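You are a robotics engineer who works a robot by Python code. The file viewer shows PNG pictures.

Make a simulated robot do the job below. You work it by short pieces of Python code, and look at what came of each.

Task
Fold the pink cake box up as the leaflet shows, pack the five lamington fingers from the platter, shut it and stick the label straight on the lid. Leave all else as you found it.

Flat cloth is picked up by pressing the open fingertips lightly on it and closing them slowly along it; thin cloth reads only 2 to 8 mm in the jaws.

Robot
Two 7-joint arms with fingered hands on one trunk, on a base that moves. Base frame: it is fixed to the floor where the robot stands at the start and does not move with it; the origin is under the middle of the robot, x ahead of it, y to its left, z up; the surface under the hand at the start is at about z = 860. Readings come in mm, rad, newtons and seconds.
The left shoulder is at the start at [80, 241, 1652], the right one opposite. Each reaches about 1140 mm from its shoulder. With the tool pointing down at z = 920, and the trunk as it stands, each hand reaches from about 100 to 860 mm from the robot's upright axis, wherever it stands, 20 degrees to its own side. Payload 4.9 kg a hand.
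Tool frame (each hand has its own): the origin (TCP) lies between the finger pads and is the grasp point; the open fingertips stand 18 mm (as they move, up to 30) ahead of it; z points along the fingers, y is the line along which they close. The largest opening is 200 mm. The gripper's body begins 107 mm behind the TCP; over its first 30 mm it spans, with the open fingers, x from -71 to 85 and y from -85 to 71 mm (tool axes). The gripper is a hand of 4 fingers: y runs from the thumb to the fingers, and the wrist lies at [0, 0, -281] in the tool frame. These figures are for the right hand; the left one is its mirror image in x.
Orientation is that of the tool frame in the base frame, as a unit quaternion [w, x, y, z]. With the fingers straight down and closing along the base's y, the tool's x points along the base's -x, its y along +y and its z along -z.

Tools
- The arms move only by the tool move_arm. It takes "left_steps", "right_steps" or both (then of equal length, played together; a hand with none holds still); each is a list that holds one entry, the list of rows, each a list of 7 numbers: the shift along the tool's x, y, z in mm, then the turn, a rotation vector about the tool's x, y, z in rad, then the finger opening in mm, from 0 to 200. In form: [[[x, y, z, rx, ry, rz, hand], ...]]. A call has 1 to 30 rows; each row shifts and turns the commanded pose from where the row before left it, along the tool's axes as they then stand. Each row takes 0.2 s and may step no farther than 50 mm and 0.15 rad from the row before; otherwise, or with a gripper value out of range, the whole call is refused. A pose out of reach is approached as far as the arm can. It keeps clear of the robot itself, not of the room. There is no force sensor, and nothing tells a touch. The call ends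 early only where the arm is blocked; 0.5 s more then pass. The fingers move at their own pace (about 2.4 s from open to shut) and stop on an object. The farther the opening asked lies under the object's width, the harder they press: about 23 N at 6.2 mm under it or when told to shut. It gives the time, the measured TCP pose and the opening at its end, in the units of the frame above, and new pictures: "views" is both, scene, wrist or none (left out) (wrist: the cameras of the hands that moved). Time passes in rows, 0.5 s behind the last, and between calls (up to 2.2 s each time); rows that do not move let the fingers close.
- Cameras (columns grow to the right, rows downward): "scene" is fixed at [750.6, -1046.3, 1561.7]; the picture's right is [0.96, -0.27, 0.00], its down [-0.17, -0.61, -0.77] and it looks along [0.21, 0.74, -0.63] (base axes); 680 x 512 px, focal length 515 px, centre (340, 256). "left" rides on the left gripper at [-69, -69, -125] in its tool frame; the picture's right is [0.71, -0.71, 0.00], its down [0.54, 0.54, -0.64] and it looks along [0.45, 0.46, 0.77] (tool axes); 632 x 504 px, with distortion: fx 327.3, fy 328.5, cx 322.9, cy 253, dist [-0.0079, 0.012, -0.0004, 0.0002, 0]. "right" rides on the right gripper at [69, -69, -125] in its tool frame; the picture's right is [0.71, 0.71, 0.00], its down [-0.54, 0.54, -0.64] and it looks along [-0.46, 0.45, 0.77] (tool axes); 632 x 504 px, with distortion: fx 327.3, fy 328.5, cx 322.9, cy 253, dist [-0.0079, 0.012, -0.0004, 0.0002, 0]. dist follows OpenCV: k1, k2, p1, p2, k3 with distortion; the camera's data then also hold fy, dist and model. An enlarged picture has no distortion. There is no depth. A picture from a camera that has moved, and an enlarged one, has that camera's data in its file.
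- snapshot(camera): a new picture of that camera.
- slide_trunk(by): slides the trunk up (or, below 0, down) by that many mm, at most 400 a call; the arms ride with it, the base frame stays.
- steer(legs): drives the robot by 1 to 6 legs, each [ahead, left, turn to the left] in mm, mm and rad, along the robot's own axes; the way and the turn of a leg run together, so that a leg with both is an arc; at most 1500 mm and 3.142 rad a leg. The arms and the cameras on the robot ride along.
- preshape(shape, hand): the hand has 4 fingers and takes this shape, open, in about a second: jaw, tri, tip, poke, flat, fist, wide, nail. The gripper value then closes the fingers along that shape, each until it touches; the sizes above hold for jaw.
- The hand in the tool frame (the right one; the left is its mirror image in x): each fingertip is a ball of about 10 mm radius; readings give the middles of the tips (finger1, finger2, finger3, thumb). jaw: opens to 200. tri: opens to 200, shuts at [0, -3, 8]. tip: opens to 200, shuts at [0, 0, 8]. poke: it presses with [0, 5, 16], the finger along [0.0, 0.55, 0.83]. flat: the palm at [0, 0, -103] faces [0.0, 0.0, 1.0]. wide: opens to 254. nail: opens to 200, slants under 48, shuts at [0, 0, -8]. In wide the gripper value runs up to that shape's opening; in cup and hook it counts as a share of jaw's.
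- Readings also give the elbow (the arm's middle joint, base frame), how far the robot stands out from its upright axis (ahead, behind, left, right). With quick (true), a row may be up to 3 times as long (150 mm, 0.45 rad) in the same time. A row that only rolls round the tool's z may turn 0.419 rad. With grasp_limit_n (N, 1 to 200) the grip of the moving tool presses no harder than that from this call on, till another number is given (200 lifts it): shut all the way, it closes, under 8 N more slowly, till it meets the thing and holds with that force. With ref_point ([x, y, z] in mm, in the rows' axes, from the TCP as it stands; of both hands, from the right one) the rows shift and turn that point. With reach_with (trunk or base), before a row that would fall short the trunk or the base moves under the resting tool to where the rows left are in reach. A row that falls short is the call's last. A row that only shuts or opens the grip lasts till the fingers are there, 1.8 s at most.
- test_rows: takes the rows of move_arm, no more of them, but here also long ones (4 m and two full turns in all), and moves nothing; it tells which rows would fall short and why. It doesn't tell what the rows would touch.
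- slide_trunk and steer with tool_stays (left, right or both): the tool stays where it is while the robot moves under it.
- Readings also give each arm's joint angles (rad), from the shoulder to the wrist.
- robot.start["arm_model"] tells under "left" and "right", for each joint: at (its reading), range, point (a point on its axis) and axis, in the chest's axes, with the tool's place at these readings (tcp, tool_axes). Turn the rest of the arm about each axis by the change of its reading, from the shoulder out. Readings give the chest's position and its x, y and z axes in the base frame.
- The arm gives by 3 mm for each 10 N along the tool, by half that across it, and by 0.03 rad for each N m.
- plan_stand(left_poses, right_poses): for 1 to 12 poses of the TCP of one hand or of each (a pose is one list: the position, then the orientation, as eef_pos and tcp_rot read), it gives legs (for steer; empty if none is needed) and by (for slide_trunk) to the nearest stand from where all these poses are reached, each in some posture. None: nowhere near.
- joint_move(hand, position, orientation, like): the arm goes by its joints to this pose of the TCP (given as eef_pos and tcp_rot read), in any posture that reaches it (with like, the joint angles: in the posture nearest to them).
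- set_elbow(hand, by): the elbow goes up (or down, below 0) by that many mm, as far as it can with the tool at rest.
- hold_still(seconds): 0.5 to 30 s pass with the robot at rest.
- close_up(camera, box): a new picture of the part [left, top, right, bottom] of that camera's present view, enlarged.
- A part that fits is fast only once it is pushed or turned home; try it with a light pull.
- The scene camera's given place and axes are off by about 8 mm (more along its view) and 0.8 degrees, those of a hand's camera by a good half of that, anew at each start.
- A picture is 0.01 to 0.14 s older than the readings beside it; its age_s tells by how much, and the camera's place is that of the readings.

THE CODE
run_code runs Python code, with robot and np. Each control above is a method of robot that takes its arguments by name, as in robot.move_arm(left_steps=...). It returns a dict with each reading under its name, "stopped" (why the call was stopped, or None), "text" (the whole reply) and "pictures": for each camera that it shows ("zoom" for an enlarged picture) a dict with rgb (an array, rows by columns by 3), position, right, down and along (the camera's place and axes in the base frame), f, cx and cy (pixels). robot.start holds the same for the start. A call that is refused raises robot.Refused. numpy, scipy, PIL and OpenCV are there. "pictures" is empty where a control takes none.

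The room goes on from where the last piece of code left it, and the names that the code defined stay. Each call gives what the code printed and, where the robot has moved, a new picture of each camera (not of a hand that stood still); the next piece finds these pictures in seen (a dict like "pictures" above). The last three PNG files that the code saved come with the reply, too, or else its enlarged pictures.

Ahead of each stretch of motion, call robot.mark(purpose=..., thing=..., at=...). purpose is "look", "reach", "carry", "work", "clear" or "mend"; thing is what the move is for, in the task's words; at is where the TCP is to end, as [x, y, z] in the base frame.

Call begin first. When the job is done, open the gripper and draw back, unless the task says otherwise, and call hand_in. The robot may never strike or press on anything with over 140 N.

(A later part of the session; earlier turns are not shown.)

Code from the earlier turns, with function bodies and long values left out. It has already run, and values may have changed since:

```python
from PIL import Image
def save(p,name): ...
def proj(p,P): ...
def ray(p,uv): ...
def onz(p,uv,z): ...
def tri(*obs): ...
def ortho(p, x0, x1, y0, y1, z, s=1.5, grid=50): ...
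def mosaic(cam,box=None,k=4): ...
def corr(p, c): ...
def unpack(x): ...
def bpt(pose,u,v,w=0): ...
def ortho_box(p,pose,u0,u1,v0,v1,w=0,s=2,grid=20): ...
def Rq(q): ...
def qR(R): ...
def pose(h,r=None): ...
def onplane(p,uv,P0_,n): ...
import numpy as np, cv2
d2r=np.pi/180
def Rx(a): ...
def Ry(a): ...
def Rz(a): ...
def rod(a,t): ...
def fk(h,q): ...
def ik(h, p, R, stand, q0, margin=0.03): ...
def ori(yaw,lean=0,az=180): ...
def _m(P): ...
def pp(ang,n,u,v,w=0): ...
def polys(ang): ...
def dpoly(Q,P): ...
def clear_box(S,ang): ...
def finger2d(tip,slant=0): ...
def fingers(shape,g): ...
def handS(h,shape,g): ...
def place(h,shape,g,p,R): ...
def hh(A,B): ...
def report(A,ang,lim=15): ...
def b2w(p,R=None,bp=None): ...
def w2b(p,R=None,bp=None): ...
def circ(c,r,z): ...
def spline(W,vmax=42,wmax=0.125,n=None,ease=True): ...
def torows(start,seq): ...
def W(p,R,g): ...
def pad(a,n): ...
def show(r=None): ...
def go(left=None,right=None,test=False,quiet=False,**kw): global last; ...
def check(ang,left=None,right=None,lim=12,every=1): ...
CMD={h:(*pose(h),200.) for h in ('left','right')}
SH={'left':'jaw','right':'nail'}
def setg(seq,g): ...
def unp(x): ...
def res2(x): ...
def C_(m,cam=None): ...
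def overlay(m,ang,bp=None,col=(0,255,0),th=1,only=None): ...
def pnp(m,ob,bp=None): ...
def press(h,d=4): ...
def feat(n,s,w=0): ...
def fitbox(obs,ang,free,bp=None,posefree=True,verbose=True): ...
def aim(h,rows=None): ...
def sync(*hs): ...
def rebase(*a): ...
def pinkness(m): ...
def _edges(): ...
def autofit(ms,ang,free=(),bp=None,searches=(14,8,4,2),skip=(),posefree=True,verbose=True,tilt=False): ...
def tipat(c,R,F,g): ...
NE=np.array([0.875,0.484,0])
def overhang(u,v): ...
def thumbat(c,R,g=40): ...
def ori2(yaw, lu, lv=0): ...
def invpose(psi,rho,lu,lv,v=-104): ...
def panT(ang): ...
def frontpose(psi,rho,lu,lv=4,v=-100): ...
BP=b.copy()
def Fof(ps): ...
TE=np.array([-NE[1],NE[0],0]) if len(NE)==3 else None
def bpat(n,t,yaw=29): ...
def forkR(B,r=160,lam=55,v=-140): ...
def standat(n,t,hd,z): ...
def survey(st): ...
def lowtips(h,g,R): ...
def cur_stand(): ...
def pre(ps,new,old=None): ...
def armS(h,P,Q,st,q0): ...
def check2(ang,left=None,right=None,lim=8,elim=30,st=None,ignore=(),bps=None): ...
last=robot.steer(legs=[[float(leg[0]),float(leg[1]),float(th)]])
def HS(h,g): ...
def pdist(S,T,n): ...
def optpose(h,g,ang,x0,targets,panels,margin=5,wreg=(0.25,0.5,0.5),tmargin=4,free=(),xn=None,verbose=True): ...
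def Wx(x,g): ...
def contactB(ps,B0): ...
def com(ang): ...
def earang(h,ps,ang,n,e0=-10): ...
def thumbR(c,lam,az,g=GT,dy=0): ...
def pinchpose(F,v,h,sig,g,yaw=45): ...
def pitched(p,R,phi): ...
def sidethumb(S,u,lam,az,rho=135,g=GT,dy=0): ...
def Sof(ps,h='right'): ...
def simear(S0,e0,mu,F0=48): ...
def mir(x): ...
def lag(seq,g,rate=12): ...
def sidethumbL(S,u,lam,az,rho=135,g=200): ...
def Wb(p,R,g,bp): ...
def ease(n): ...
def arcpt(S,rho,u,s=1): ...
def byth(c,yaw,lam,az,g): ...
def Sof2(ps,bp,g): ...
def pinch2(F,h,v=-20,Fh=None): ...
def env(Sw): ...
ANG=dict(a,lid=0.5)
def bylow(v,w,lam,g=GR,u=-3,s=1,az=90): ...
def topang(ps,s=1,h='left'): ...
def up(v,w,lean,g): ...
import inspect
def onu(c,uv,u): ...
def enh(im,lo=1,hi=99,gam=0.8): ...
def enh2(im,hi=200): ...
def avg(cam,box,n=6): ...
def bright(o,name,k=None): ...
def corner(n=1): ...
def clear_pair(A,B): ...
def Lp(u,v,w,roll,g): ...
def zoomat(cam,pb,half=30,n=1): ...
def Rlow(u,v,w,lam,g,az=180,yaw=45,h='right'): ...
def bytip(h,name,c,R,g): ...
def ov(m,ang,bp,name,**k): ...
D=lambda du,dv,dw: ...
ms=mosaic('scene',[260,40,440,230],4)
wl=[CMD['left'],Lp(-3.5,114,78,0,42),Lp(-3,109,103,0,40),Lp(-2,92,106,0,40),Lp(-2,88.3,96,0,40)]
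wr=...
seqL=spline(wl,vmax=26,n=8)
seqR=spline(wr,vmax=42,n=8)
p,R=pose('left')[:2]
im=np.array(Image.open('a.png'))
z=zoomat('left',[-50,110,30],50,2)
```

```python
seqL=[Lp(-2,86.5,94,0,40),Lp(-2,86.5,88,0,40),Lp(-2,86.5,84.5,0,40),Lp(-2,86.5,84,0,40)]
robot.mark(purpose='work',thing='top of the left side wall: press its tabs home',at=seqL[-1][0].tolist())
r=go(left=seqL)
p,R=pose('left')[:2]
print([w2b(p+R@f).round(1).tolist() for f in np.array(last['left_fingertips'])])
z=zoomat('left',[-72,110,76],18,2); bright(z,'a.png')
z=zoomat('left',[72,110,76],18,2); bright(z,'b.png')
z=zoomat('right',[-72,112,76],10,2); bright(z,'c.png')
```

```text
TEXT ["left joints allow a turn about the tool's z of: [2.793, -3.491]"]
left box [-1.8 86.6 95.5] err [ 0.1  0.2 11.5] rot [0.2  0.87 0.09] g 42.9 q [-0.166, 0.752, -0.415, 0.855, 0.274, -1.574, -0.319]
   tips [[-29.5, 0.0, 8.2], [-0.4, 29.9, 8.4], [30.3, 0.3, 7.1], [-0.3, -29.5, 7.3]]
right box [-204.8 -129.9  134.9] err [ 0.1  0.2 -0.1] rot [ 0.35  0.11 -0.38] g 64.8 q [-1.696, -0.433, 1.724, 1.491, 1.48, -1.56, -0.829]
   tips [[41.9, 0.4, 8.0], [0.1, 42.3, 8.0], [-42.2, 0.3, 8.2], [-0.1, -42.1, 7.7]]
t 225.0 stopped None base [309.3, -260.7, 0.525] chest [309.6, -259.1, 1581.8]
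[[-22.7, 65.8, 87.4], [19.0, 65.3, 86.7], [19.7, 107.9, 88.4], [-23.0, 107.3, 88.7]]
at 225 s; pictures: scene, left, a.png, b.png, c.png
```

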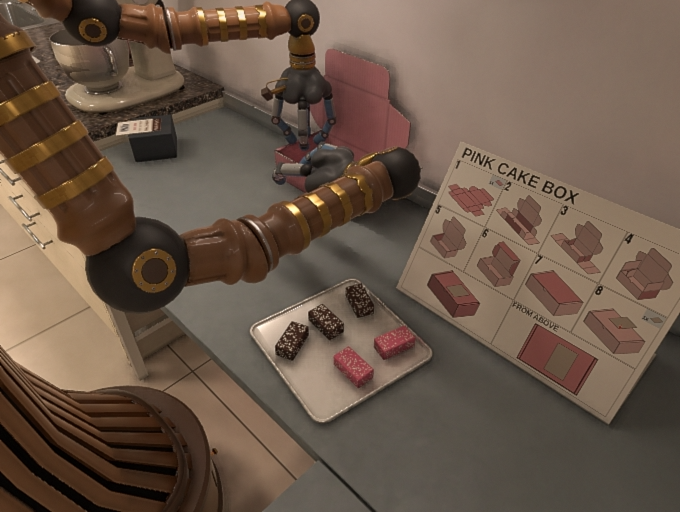

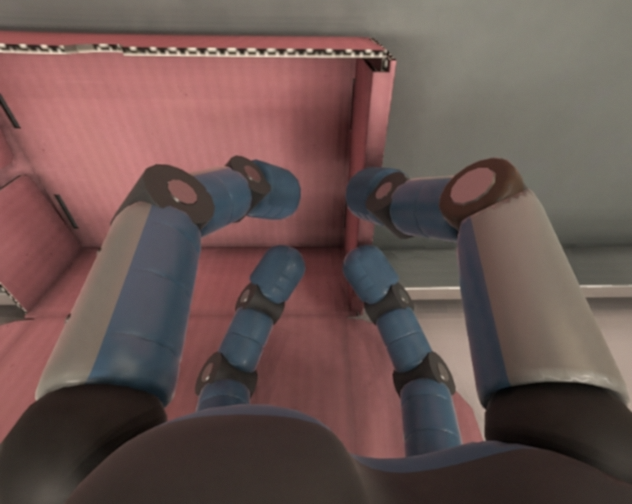

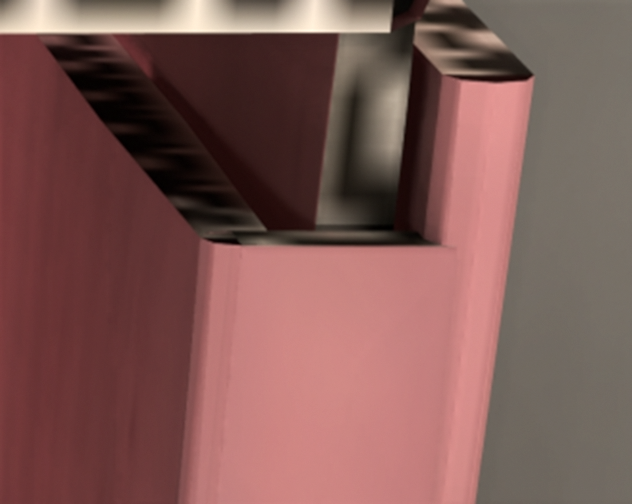

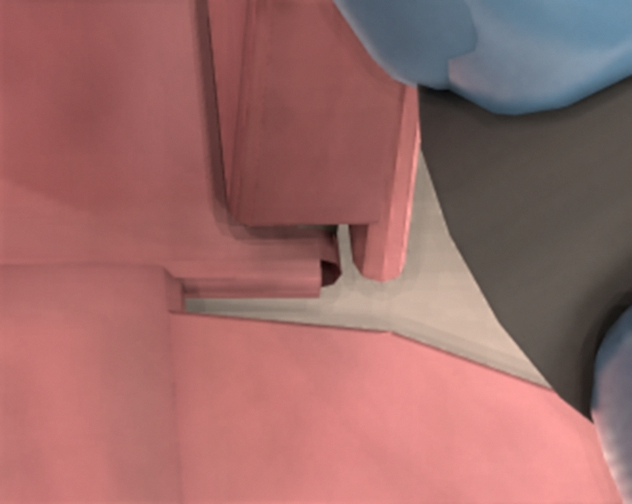

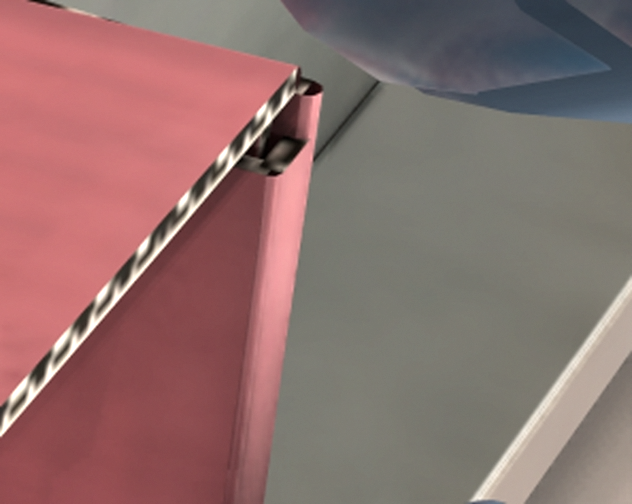

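```python
o=b2w(np.array([0,-1.5,0])); BP[0],BP[1]=o[0],o[1]
ANG.update(F=86,B=87,sL=89,iL=91,oR=44)
print(BP[:2]@NE[:2],BP[:2]@TE[:2],BP[2]/d2r, bpat(760,-250,29))
BP2=bpat(760,-250,29)
def byup(v,w,lam,g,u=-2,s=-1,bp=None):
    R=ori(-45*s,lam,90*s); S0,N0=place('right' if s<0 else 'left','jaw',g,np.zeros(3),R)
    T=np.array([S0[N0.index('tip%d'%i),:3] for i in (1,2,3,4)]); T=T[np.argsort(T[:,1]*s)[:2]].mean(0) if lam<85 else None
    return Wb(np.array([u,s*v,w])-T,R,g,BP if bp is None else bp)
def holdL(u,v,lean,g,press,bp):
    R=ori(-45,lean,90); S0,N0,low=lowtips('left',g,R)
    return Wb([u,v,12.3-low[2]-press],R,g,bp)
def lerpbp(a,b,s): return a+(b-a)*s
wl=[CMD['left'],Lp(-2,87,101,0,40),Lp(-3,62,96,-4,40),Lp(-4,41,62,-9,40),holdL(-4,37,12,40,-3,BP)]
seqL=spline(wl,vmax=34,n=7)+[holdL(-4,37,12,40,4,BP)]
ss=ease(9); bps=[BP]*len(seqL)+[lerpbp(BP,BP2,s) for s in ss]
seqL+=[holdL(-4,37,12,40,4.5,b) for b in bps[8:]]
print(ss)
wr=[CMD['right'],Wb([-200,-150,120],ori(45,65,270),55,BP),byup(262,82,72,50,bp=BP2),byup(232,79,72,50,bp=BP2)]
print([w2b(x[0]) for x in wr])
seqR=[CMD['right']]*8+spline([wr[0],wr[2],wr[3]],n=9)
check2(ANG,left=seqL,right=seqR,lim=8,elim=25,bps=bps)
go(left=seqL,right=seqR,test=True)
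```

```text
921.4270238426719 -456.0877655007972 29.387367708552045 [786.   149.09   0.51 861.86]
[0.03 0.13 0.26 0.42 0.58 0.74 0.87 0.97 1.  ]
[array([-205. , -128.5,  135. ]), array([-200., -150.,  120.]), array([-163.82,  -69.88,   60.93]), array([-163.62,  -39.88,   57.93])]
0 L oL:4.9/tip4 sL:2.4/tip4 iL:2.4/tip4
6 L base:4.8/tip3 sL:7.5/f3_0 iL:7.5/f3_0 table:6.8/tip3
7 L base:-2.2/tip3 sL:6.4/f3_0 iL:6.4/f4_0 table:-0.2/tip3
8 L base:-2.7/tip3 sL:6.2/f3_0 iL:6.2/f3_0 table:-0.7/tip3
9 L base:-2.7/tip3 sL:6.2/f4_0 iL:6.2/f4_0 table:-0.7/tip3
10 L base:-2.7/tip3 sL:6.2/f4_0 iL:6.2/f4_0 table:-0.7/tip3
11 L base:-2.7/tip3 sL:6.2/f3_0 iL:6.2/f3_0 table:-0.7/tip3 | R sR:7.1/tip3 iR:6.1/tip3 ik:11
12 L base:-2.7/tip3 sL:6.2/f3_0 iL:6.2/f3_0 table:-0.7/tip3 | R iR:-11.0/f2_2 ik:22
13 L base:-2.7/tip3 sL:6.2/f3_0 iL:6.2/f3_0 table:-0.7/tip3 | R iR:-5.4/tip2 leaflet:16/body ik:32
14 L base:-2.7/tip3 sL:6.2/f3_0 iL:6.2/f3_0 table:-0.7/tip3 | R iR:7.6/tip1 leaflet:13/body ik:39
15 L base:-2.7/tip3 sL:6.2/f3_0 iL:6.2/f3_0 table:-0.7/tip3 | R leaflet:22/body ik:39
16 L base:-2.7/tip3 sL:6.2/f3_0 iL:6.2/f3_0 table:-0.7/tip3 | R ik:39
rows 17
right hand would fall short: row 12, 13, 14, 15, 17 (row 12: joint 1 at its end (1 is at the shoulder); short by 12.0 mm and 0.017 rad; another posture of the arm reaches the last pose; with reach_with the robot looks for a place from which the rows are in reach)
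left fingertips at the last pose, as now bent (base frame): [[757.0, 149.0, 880.0], [794.0, 170.0, 879.0], [773.0, 206.0, 872.0], [736.0, 186.0, 872.0]]
right fingertips at the last pose, as now bent (base frame): [[870.0, -68.0, 946.0], [922.0, -39.0, 946.0], [931.0, -55.0, 889.0], [879.0, -84.0, 889.0]]
at 225 s; pictures: scene
```

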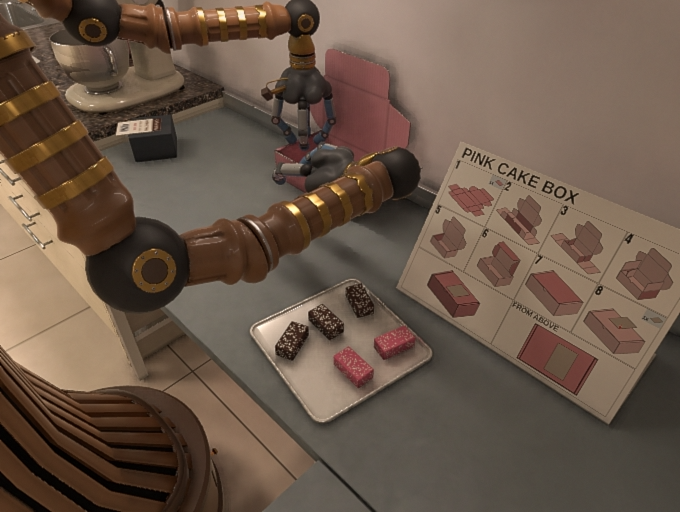

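```python
print(robot.start['arm_model']['right'].keys() if isinstance(robot.start['arm_model']['right'],dict) else '')
am=robot.start['arm_model']['right']
print([j['range'] for j in am['joints']] if 'joints' in am else am)
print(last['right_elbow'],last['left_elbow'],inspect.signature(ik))
def rb(p): 
    x,y,h=last['robot x, y, heading']; return Rz(-h/d2r)@(np.array(p)-[x,y,0])
print(rb(last['right_elbow']))
st=cur_stand()+(last['chest position'][2],)
rng=np.random.default_rng(0)
def family(h,P,Q,st,n=40):
    out=[]
    for k in range(n):
        q0=np.array(last[h+'_joint angles'])+rng.normal(size=7)*0.9
        q,e,el=ik(h,P,Q,st,q0)
        if e<1.5: out.append(np.r_[rb(el),q])
    out.sort(key=lambda x:x[2]); return out
for nm,t in (('now',CMD['right']),('scoop',byup(232,79,72,50,bp=BP2))):
    print(nm)
    for x in family('right',t[0],t[1],st)[::3]: print(x)
```

```text
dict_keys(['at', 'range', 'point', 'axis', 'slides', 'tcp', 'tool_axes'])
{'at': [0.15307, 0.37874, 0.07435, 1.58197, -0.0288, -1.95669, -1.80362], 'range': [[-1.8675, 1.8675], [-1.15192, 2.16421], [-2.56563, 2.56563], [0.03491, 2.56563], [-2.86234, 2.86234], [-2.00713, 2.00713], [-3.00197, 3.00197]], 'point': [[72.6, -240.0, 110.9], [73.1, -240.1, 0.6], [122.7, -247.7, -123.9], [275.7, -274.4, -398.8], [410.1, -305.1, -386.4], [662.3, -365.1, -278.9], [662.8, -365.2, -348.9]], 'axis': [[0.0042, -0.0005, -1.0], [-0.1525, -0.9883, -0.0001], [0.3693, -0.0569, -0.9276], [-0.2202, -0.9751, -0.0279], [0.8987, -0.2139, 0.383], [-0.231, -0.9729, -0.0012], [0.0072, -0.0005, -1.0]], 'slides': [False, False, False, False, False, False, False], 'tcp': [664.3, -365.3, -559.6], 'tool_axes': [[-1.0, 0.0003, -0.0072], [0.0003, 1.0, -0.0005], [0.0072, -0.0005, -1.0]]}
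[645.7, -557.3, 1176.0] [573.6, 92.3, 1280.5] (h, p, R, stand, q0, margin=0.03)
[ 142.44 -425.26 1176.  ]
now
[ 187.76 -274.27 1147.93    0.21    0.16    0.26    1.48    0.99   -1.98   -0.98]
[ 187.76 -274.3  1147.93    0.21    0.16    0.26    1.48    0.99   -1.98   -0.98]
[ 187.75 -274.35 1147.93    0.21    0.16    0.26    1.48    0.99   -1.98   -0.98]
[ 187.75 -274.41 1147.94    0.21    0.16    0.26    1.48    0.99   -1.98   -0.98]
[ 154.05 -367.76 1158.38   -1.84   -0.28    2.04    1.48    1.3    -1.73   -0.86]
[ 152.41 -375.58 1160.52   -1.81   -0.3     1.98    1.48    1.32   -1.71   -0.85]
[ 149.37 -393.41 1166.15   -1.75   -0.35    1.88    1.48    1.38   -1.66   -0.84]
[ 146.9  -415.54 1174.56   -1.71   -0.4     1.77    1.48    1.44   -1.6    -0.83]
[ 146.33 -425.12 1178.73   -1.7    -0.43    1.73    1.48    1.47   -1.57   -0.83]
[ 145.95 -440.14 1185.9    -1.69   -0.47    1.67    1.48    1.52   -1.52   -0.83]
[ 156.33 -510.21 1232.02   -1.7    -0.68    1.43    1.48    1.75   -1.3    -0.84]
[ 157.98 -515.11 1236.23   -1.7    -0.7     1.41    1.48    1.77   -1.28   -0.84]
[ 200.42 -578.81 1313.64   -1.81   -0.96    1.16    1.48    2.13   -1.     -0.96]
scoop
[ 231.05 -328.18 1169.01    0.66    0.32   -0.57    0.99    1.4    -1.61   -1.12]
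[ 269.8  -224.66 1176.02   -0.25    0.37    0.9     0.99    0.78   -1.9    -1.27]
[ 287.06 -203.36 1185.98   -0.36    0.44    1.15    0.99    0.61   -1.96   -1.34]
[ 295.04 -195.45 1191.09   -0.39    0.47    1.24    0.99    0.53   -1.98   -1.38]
at 225 s; pictures: none, as the robot has not moved
```

```python
def pairpose(which,v,w,lam,g,daz=0,u=-2,s=-1,bp=None):
    h='right' if s<0 else 'left'
    R=ori(-45*s+s*daz,lam,(90+daz)*s); S0,N0=place(h,'jaw',g,np.zeros(3),R)
    T=np.array([S0[N0.index('tip%d'%i),:3] for i in (1,2,3,4)]); k=np.argsort((T@R[:,1]*0)+ (T-T.mean(0))@np.array([0,-s*np.cos(lam*d2r),np.sin(lam*d2r)]))
    T=T[k[2:]].mean(0) if which=='up' else T[k[:2]].mean(0)
    return Wb(np.array([u,s*v,w])-T,R,g,BP if bp is None else bp)
def rollpath(bp,daz):
    P=lambda *a,**k: pairpose(*a,bp=bp,**k)
    return [P('up',232,79,72,50,daz),P('up',205,88,74,56,daz),P('up',168,112,77,62,daz*.8),P('up',130,124,79,65,daz*.5),P('lo',133,61,69,65,daz*.3),P('lo',131,58,45,65),P('lo',131,59,18,65),P('lo',132,53,1,65)]
import io,contextlib
def tst(left=None,right=None):
    b=io.StringIO()
    with contextlib.redirect_stdout(b): go(left=left,right=right,test=True)
    return b.getvalue().split('\n')[0][:230]
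for n_,t_,yaw_,daz in [(760,-250,29,10),(720,-250,29,0),(720,-250,29,8),(690,-250,29,0),(720,-250,22,0),(700,-270,25,0)]:
    b=bpat(n_,t_,yaw_); rp=rollpath(b,daz)
    s=spline([CMD['right'],pairpose('up',262,82,72,50,daz,bp=b)]+rp,vmax=48,wmax=0.14)
    print(n_,t_,yaw_,daz,len(s),tst(right=s[:30]))
```

```text
760 -250 29 10 18 right hand would fall short: row 4, 5, 6, 7, 10, 11, 12, 13, 14, 15, 16, 17, 18 (row 4: joint 1 at its end (1 is at the shoulder); short by 21.0 mm and 0.017 rad; the last pose is in reach with the trunk moved by 50.0 mm; with rea
720 -250 29 0 18 right hand would fall short: row 3, 4, 6, 12, 13, 14, 15, 16, 17 (row 3: joint 1 at its end (1 is at the shoulder); short by 18.0 mm and 0.052 rad; another posture of the arm reaches the last pose; with reach_with the robot looks 
720 -250 29 8 18 right hand would fall short: row 7, 11, 12, 13, 14, 15, 16, 17 (row 7: joint 1 at its end (1 is at the shoulder); short by 14.0 mm and 0.07 rad; another posture of the arm reaches the last pose; with reach_with the robot looks for
690 -250 29 0 18 right hand would fall short: row 12, 13, 14, 15, 16, 17 (row 12: joint 1 at its end (1 is at the shoulder); short by 2.0 mm and 0.07 rad; another posture of the arm reaches the last pose; with reach_with the robot looks for a plac
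720 -250 22 0 18 every row is in reach
700 -270 25 0 18 every row is in reach
at 225 s; pictures: scene
```

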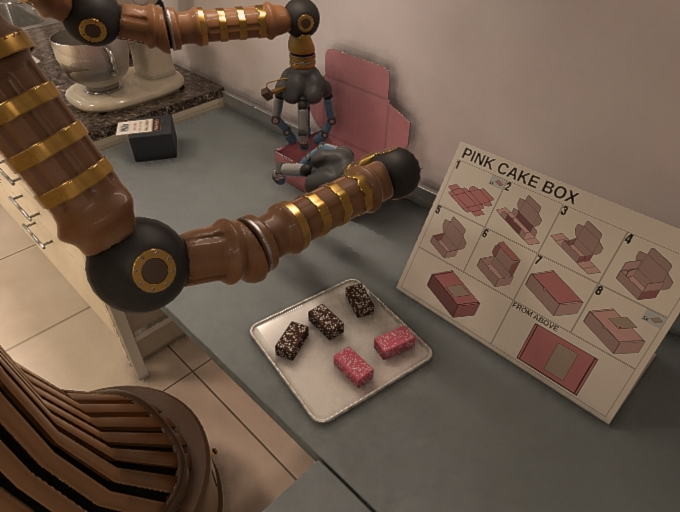

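```python
BP2=bpat(700,-265,24)
BPm=bpat(880,-290,28)
seqL=spline(wl,vmax=34,n=7)+[holdL(-4,37,12,40,4,BP)]
ss=ease(11); bez=lambda s:(1-s)**2*BP+2*s*(1-s)*BPm+s*s*BP2
bps=[BP]*len(seqL)+[bez(s) for s in ss]
seqL+=[holdL(-4,37,12,40,4.5,b) for b in bps[8:]]
rp=rollpath(BP2,0)
seqR=[CMD['right']]*13+spline([CMD['right'],pairpose('up',262,86,71,52,bp=BP2),rp[0]],n=6)
check2(ANG,left=seqL,right=seqR,lim=8,elim=25,bps=bps,ignore=('l:base',))
print(tst(seqL,seqR)); print(tst(right=seqR[13:]+spline(rp,vmax=36,wmax=0.125)))
print(np.round([np.linalg.norm(b[0]-a[0]) for a,b in zip(seqL,seqL[1:])]))
```

```text
0 L oL:4.9/tip4 sL:2.4/tip4 iL:2.4/tip4
6 L sL:7.5/f3_0 iL:7.5/f3_0 table:6.8/tip3
7 L sL:6.4/f3_0 iL:6.4/f4_0 table:-0.2/tip3
8 L sL:6.2/f3_0 iL:6.2/f3_0 table:-0.7/tip3
9 L sL:6.2/f3_0 iL:6.2/f3_0 table:-0.7/tip3
10 L sL:6.2/f3_0 iL:6.2/f3_0 table:-0.7/tip3
11 L sL:6.2/f3_0 iL:6.2/f3_0 table:-0.7/tip3
12 L sL:6.2/f3_0 iL:6.2/f3_0 table:-0.7/tip3
13 L sL:6.2/f3_0 iL:6.2/f3_0 table:-0.7/tip3
14 L sL:6.2/f3_0 iL:6.2/f3_0 table:-0.7/tip3
15 L sL:6.2/f3_0 iL:6.2/f3_0 table:-0.7/tip3
16 L sL:6.2/f3_0 iL:6.2/f3_0 table:-0.7/tip3
17 L sL:6.2/f3_0 iL:6.2/f4_0 table:-0.7/tip3
18 L sL:6.2/f3_0 iL:6.2/f3_0 table:-0.7/tip3
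rows 19
every row is in reach
every row is in reach
[ 9. 22. 22. 21. 18. 10.  7.  8. 21. 30. 36. 38. 39. 39. 37. 31. 22.  8.]
at 225 s; pictures: scene
```

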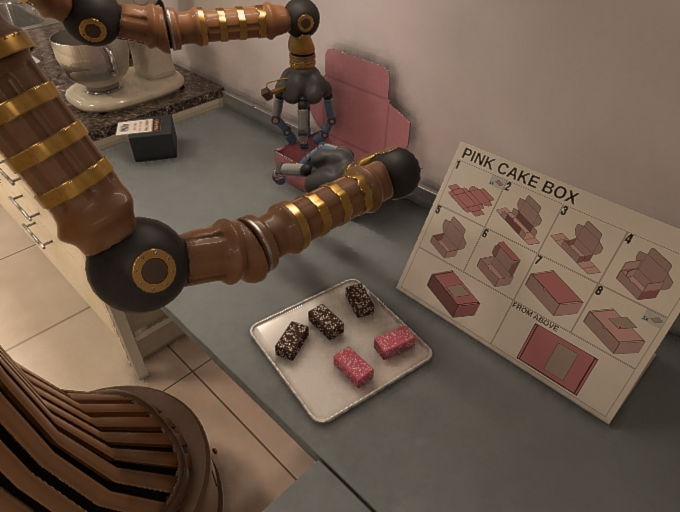

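```python
robot.mark(purpose='reach',thing='floor of the pink cake box, to hold it',at=seqL[7][0].tolist())
r=go(left=seqL[:8])
z=zoomat('left',[-72,110,76],22,2); bright(z,'a.png')
z=zoomat('right',[-72,112,76],10,2); bright(z,'c.png')
```

```text
TEXT ["left joints allow a turn about the tool's z of: [2.618, -3.491]"]
left box [-2.6 36.7 24.3] err [1.4 0.4 3.8] rot [ 0.13  0.5  -0.04] g 42.1 q [-0.232, 0.773, -0.325, 0.607, 0.426, -1.285, -0.426]
   tips [[-29.5, 0.0, 8.2], [-0.4, 29.9, 8.4], [28.9, 0.8, 7.6], [-0.1, -29.8, 7.3]]
right box [-204.5 -128.4  135.2] err [0.3 0.4 0.2] rot [ 0.35  0.11 -0.38] g 64.8 q [-1.691, -0.431, 1.723, 1.496, 1.478, -1.564, -0.827]
   tips [[41.9, 0.4, 8.0], [0.1, 42.3, 8.0], [-42.2, 0.3, 8.2], [-0.1, -42.1, 7.7]]
t 227.1 stopped None base [309.3, -260.7, 0.525] chest [311.4, -257.7, 1583.0]
at 227 s; pictures: scene, left, a.png, c.png
```

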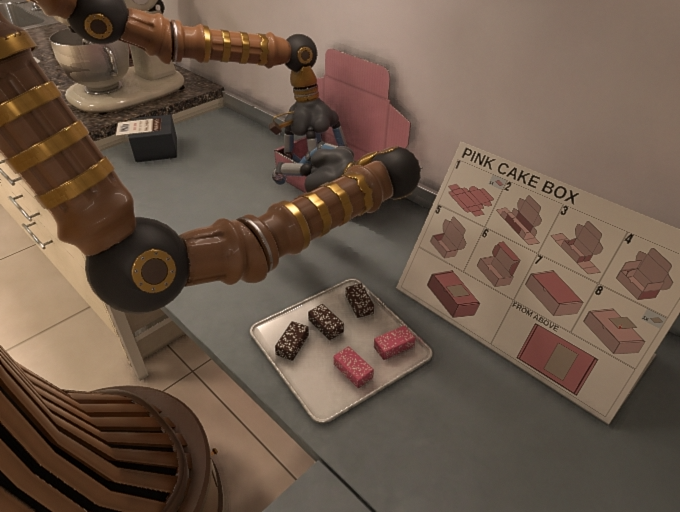

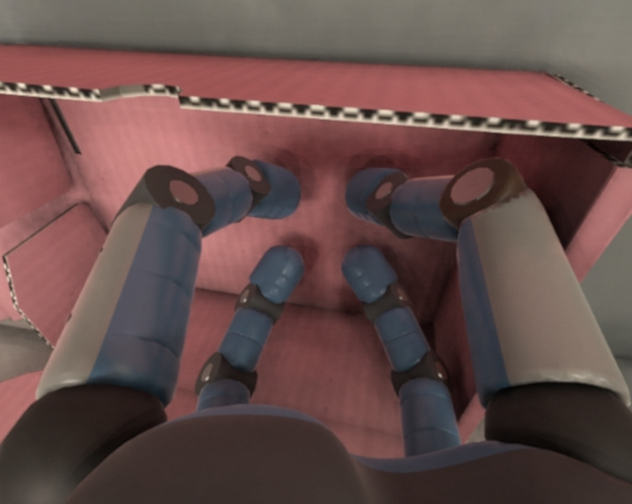

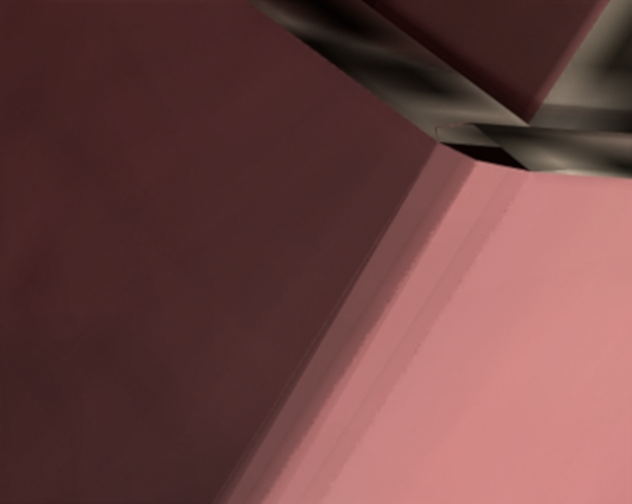

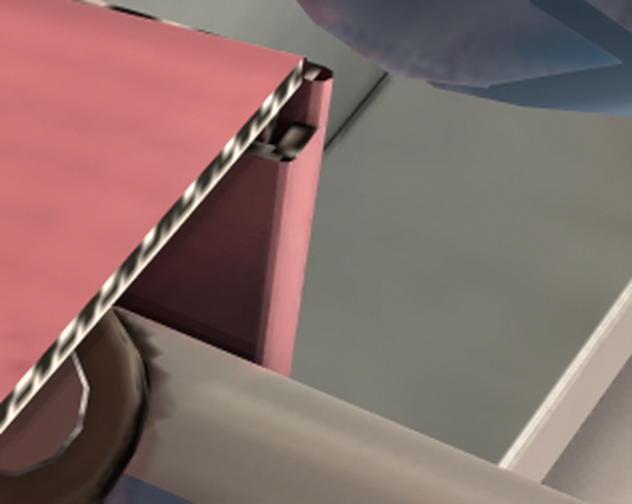

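```python
robot.mark(purpose='carry',thing='pink cake box: slide it out to free space',at=seqL[-1][0].tolist())
r=go(left=seqL[8:],right=seqR[8:])
BP=BP2.copy()
ms=mosaic('scene',[170,50,400,260],4); ov(ms,ANG,BP,'a.png')
ml=mosaic('left',None,2); ov(ml,ANG,BP,'b.png')
mr=mosaic('right',None,2); ov(mr,ANG,BP,'c.png')
```

```text
TEXT ["left joints allow a turn about the tool's z of: [2.269, -3.665]", "right joints allow a turn about the tool's z of: [4.014, -1.92]"]
left box [-219.4  230.6   25.3] err [0.7 1.1 5.3] rot [0.1  0.64 0.14] g 40.4 q [0.194, 0.077, -0.311, 1.656, 0.23, -1.726, -0.733]
   tips [[-29.5, 0.0, 8.2], [-0.4, 29.9, 8.4], [29.3, -0.1, 7.2], [-0.2, -29.6, 8.3]]
right box [-243.5  -55.9   57.5] err [ 2.9 -1.5 -0.4] rot [ 0.04  0.19 -0.11] g 51.0 q [-1.522, -0.229, 1.607, 1.311, 1.492, -1.531, -1.031]
   tips [[34.7, 0.0, 8.0], [0.0, 35.2, 8.4], [-35.0, -1.0, 7.5], [0.0, -35.0, 7.9]]
t 230.5 stopped None base [309.4, -260.7, 0.525] chest [310.9, -257.8, 1581.9]
at 231 s; pictures: scene, right, left, a.png, b.png, c.png
```

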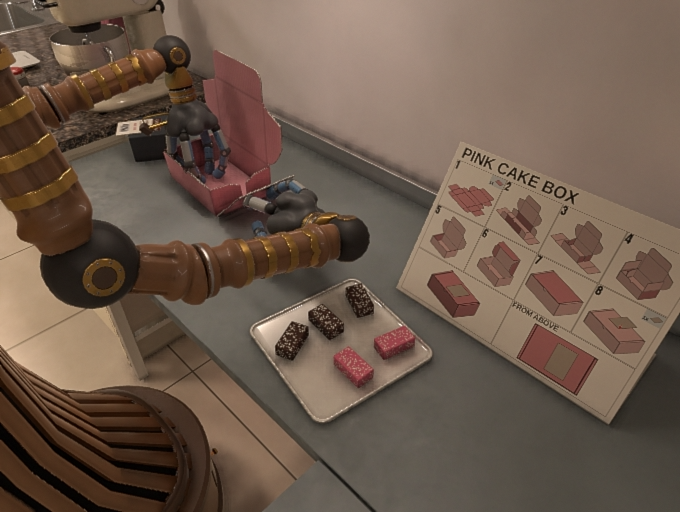

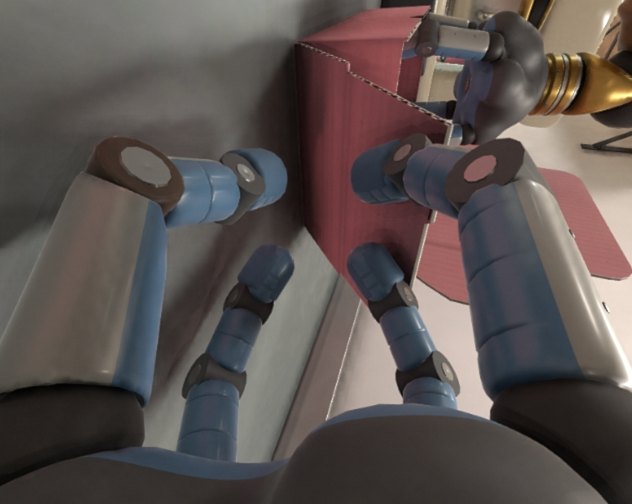

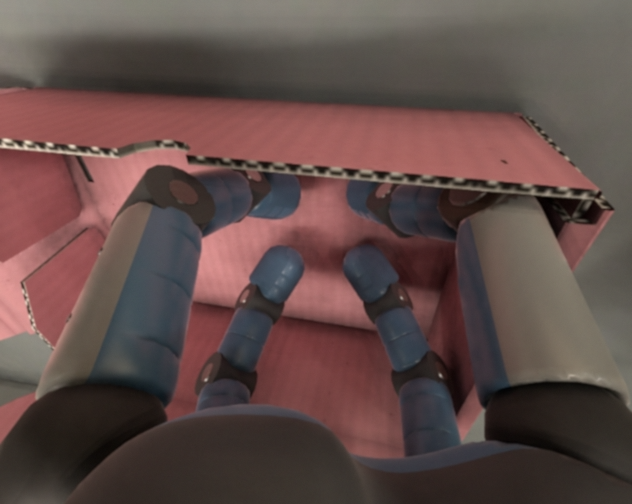

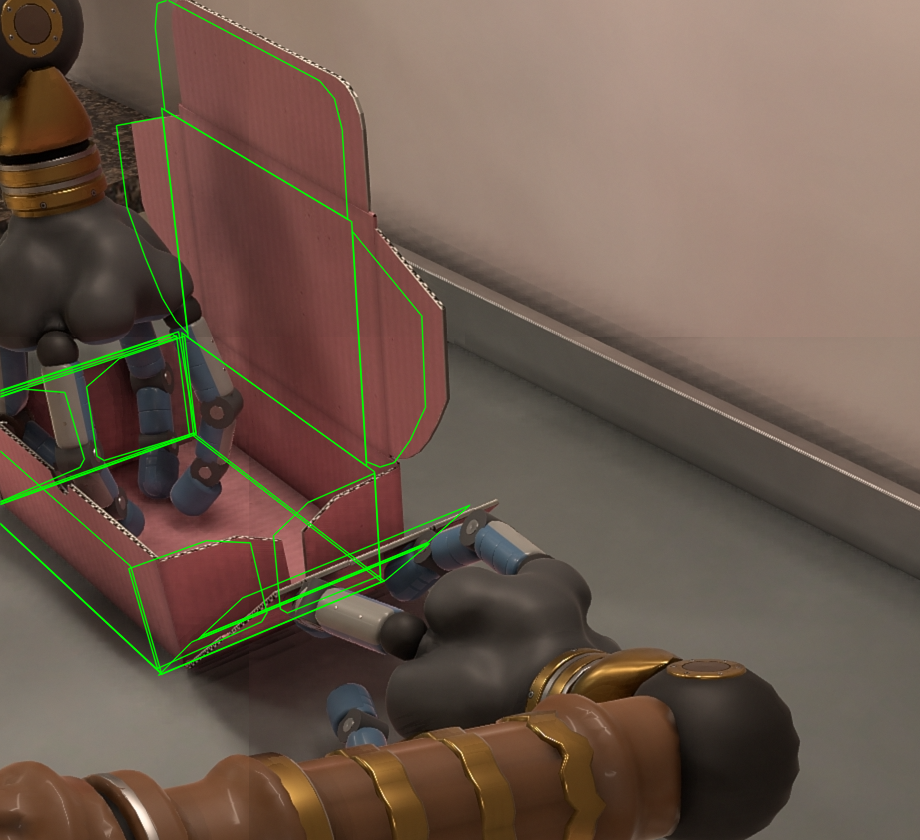

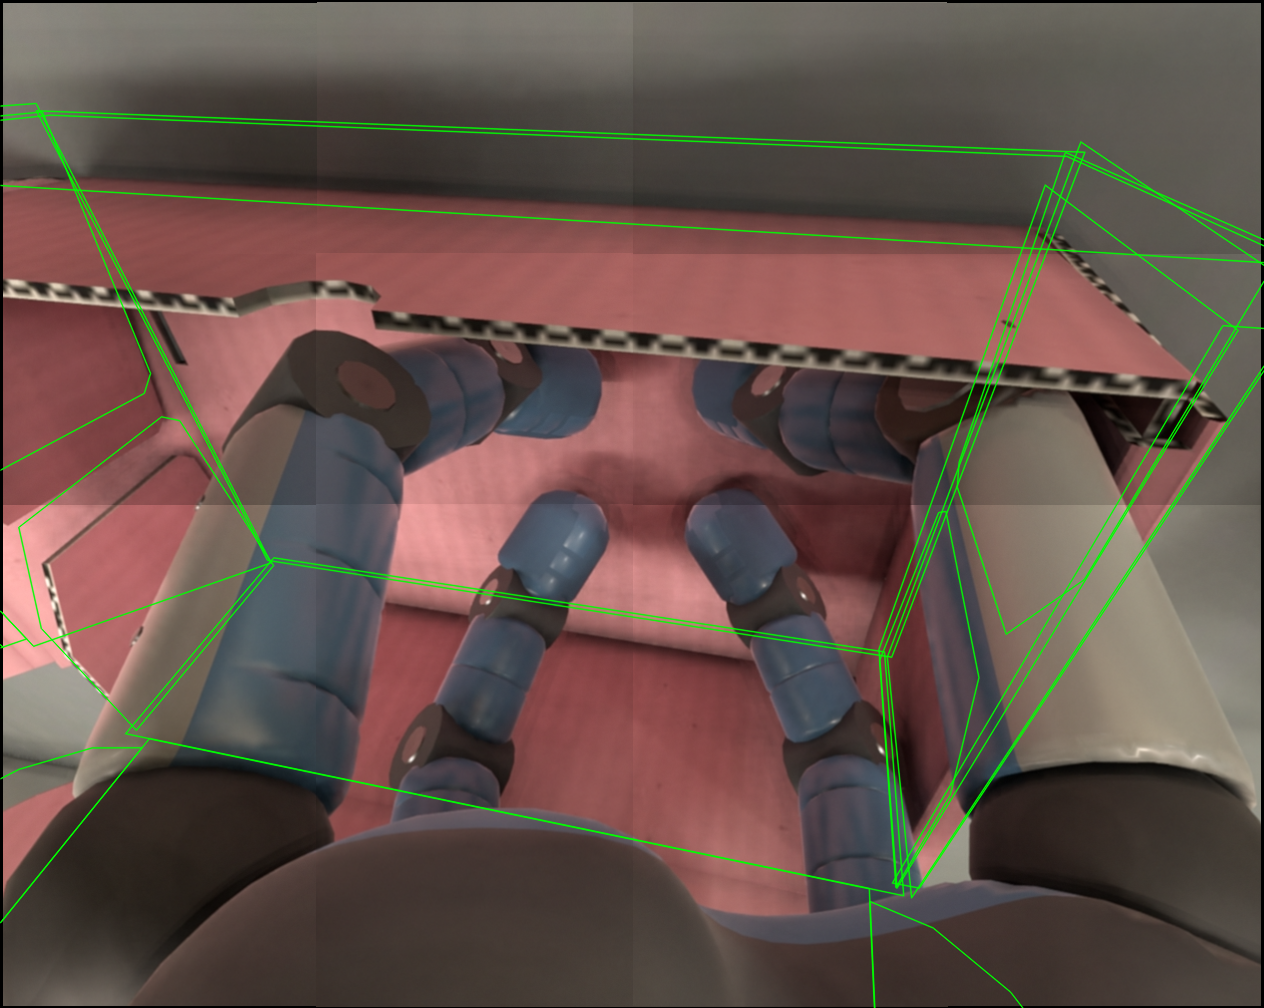

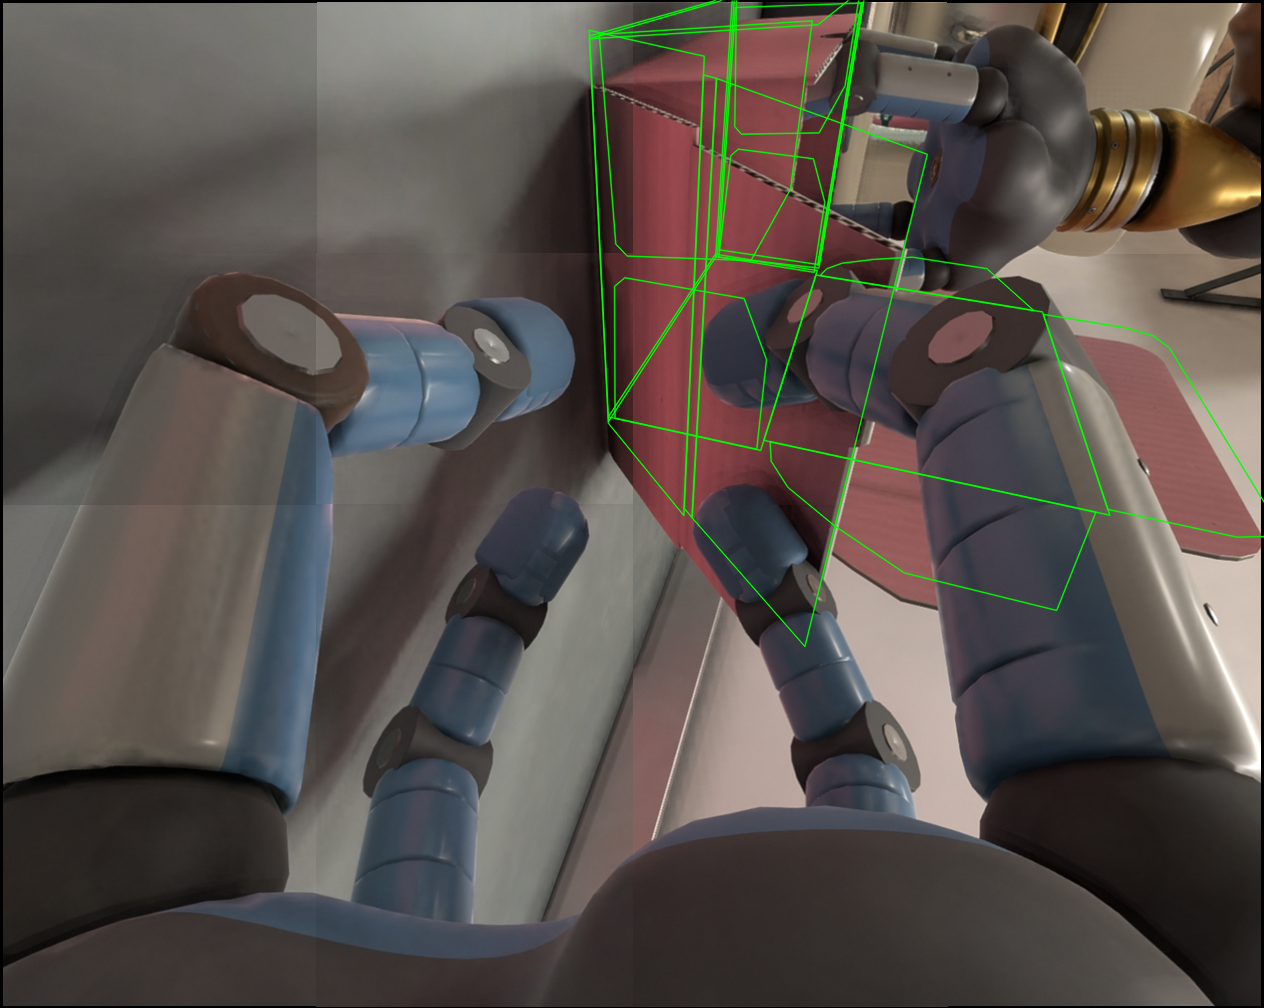

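```python
b=BP.copy(); o=b2w(np.array([19.,-4,0])); b[0],b[1]=o[0],o[1]; b[2]+=1.2*d2r
a2,b2=autofit([ms,ml,mr],dict(ANG),free=('F','B','oR'),bp=b,searches=(12,7,4,2))
print(a2,b2,w2b(np.r_[b2[:2],b2[3]]),(b2[2]-BP[2])/d2r)
ov(ms,a2,b2,'a.png'); ov(ml,a2,b2,'b.png'); ov(mr,a2,b2,'c.png')
```

```text
shift [-4.27 -1.96 -0.97] pose [755.48 109.04] 24.23 {'F': (86.6, 0.3), 'B': (88.1, 0.1), 'oR': (43.5, 0.1)} n [149, 48, 103] rms 0.42 camerr [[-0.   -0.01 -0.  ]
 [-1.69 -0.33 -1.02]
 [-1.69  0.71 -1.84]]
{'B': 88.10747120543068, 'F': 86.59462230684733, 'eFL': 90, 'eFR': 87, 'lid': 0, 'flR': 0, 'eBR': 87, 'oR': 43.50841981453441, 'sR': 0, 'iR': 0, 'eBL': 90, 'oL': 90, 'sL': 89, 'iL': 91} [755.48 109.04   0.42 861.86] [14.31 -4.05  0.  ] 0.23288373849618982
at 231 s; pictures: a.png, b.png, c.png
```

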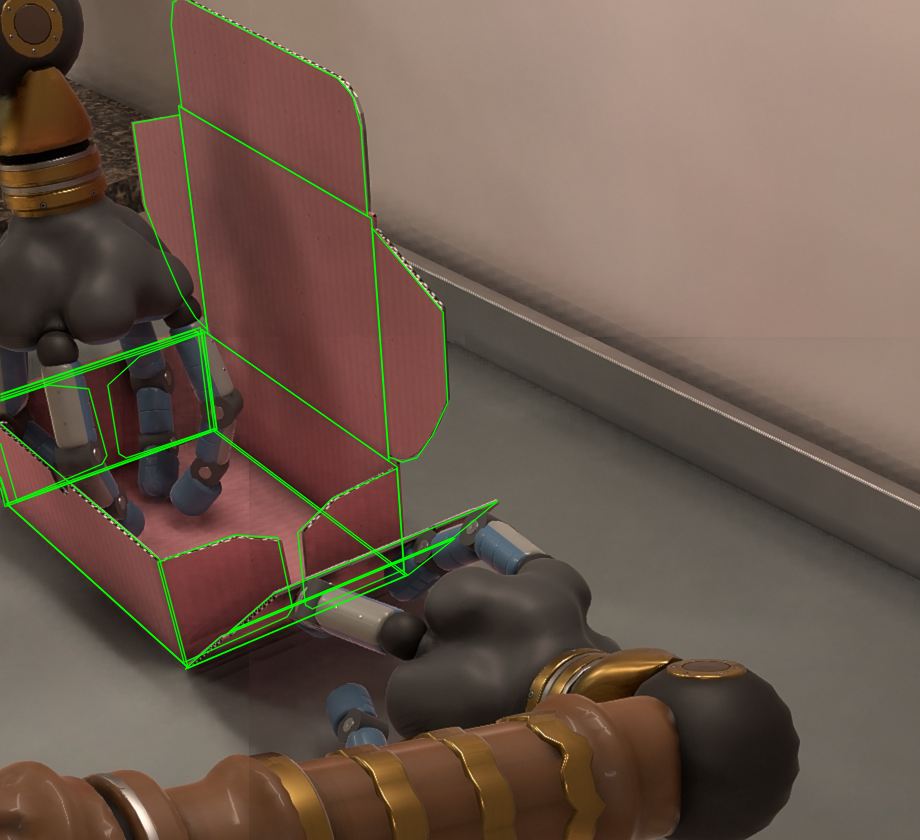

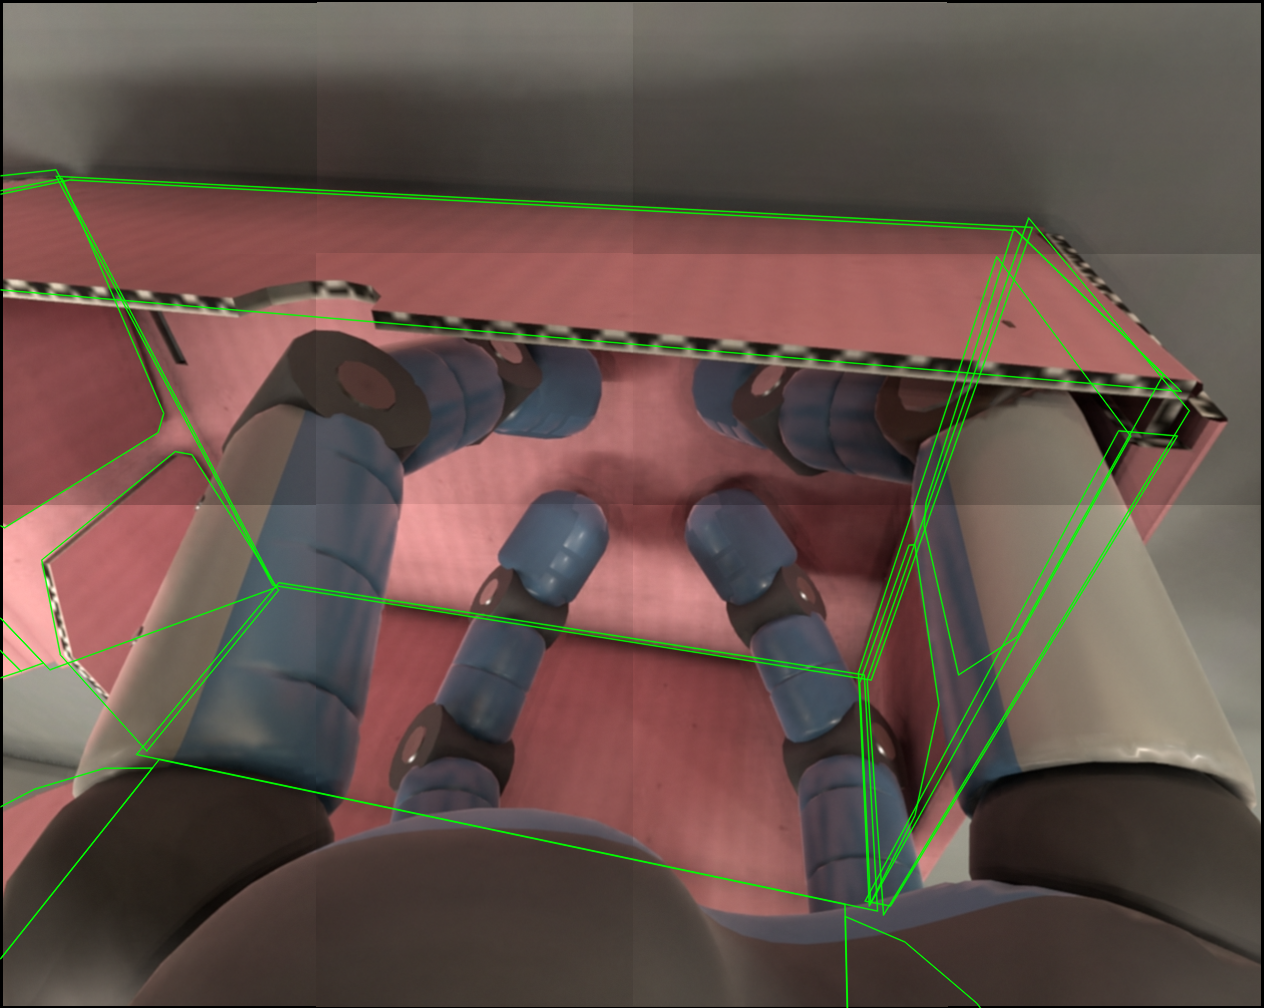

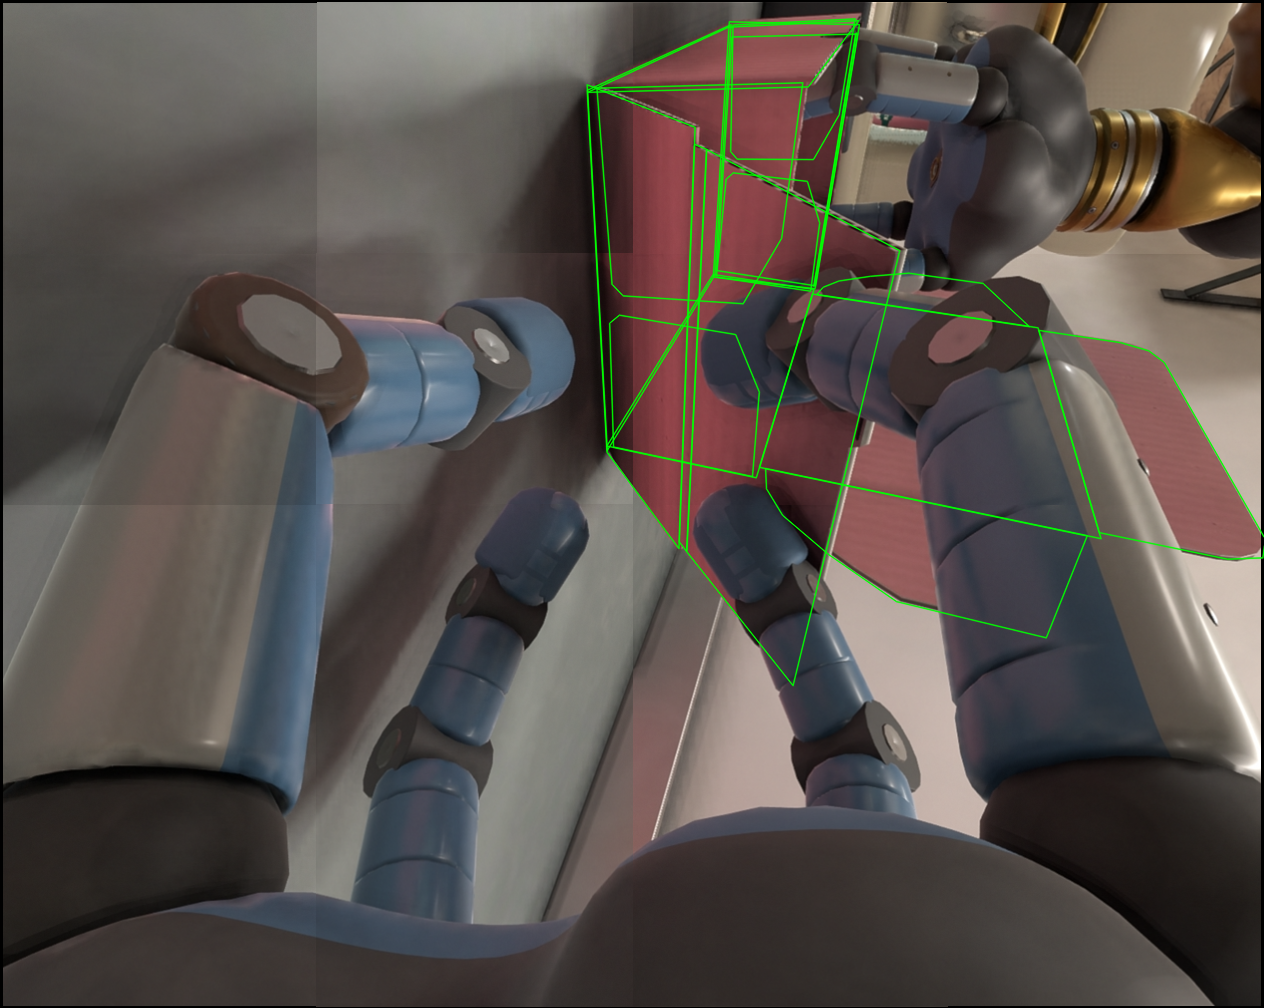

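```python
BP=b2.copy(); ANG.update(F=86.6,B=88.1,oR=43.5)
P=lambda *a,**k: pairpose(*a,**k)
rp=[CMD['right'],P('up',203,88,74,57),P('up',168,112,77,62),P('up',131,124,79,65),P('lo',133,61,69,65),P('lo',131.5,58,45,65)]
seqR=spline(rp,vmax=30,wmax=0.11)
def tipsb(h,s):
    S,N=place(h,SH[h],s[2],s[0],s[1]); return np.array([w2b(S[N.index('tip%d'%i),:3]) for i in (1,2,3,4)])
angs=[]
for s in seqR:
    T=tipsb('right',s); u_=T[np.argsort(T[:,2])[2:]].mean(0) ; lo_=T[np.argsort(T[:,2])[:2]].mean(0)
    v,w=-u_[1]-117.6,u_[2]+1.25; o=np.degrees(np.arctan2(w,v)+np.arcsin(11.3/np.hypot(v,w))); a=dict(ANG); a['oR']=min(max(o,43.5),90)
    if o>90:
        w-=75.8; a['sR']=np.degrees(np.arctan2(w,v)+np.arcsin(11.3/np.hypot(v,w)))-90
    a['eFR']=a['eBR']=90 if o>85 else 87
    angs.append(a); print(u_.round(),lo_.round(),round(a['oR']),round(a['sR']))
l=CMD['left']; seqL=[(l[0]+[0,0,-3],l[1],l[2])]
check2(angs,left=seqL,right=seqR,lim=6,elim=20,ignore=('l:base','l:F','l:sL','l:iL'))
print(tst(seqL,seqR))
```

```text
[ -10. -218.   82.] [ -10. -233.   33.] 44 0
[  -1. -200.   89.] [  -1. -215.   37.] 53 0
[  -1. -179.  105.] [  -1. -193.   50.] 65 0
[  -2. -154.  117.] [  -2. -167.   60.] 78 0
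[  -2. -131.  124.] [  -2. -143.   65.] 89 0
[  -2. -119.  121.] [  -2. -136.   63.] 90 13
[  -2. -110.  117.] [  -2. -133.   61.] 90 25
[  -2. -104.  113.] [  -2. -131.   59.] 90 36
[ -2. -98. 109.] [  -2. -130.   58.] 90 47
[ -2. -93. 105.] [  -2. -130.   58.] 90 56
[ -2. -90. 102.] [  -2. -131.   58.] 90 62
[ -2. -89. 100.] [  -2. -132.   58.] 90 65
0 L eFL:5.4/f4_0 table:-3.7/tip3 | R iR:-0.1/tip1
1 L eFL:5.4/f4_0 table:-3.7/tip3 | R iR:-0.1/tip1
2 L eFL:5.4/f4_0 table:-3.7/tip3 | R iR:-0.1/tip1
3 L eFL:5.4/f4_0 table:-3.7/tip3 | R iR:-0.2/tip1
4 L eFL:5.4/f4_0 table:-3.7/tip3 | R iR:-0.2/tip2
5 L eFL:5.4/f4_0 table:-3.7/tip3 | R iR:-0.3/tip1
6 L eFL:5.4/f4_0 table:-3.7/tip3 | R oR:3.6/tip3 iR:-0.3/tip2
7 L eFL:5.4/f4_0 table:-3.7/tip3 | R eBR:4.9/tip3 eFR:4.9/tip4 oR:1.9/tip3 iR:-0.4/tip2
8 L eFL:5.4/f4_0 table:-3.7/tip3 | R eBR:3.7/tip3 eFR:3.7/tip4 oR:0.7/tip3 iR:-0.4/tip1
9 L eFL:5.4/f4_0 table:-3.7/tip3 | R eBR:3.5/tip3 eFR:3.5/tip4 oR:0.5/tip4 iR:-0.4/tip2
10 L eFL:5.4/f4_0 table:-3.7/tip3 | R eBR:4.4/tip3 eFR:4.4/tip4 oR:1.4/tip3 iR:-0.4/tip1
11 L eFL:5.4/f4_0 table:-3.7/tip3 | R eBR:5.3/tip3 eFR:5.3/tip4 oR:2.4/tip3 iR:-0.4/tip1
rows 12
every row is in reach
at 231 s; pictures: scene
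```

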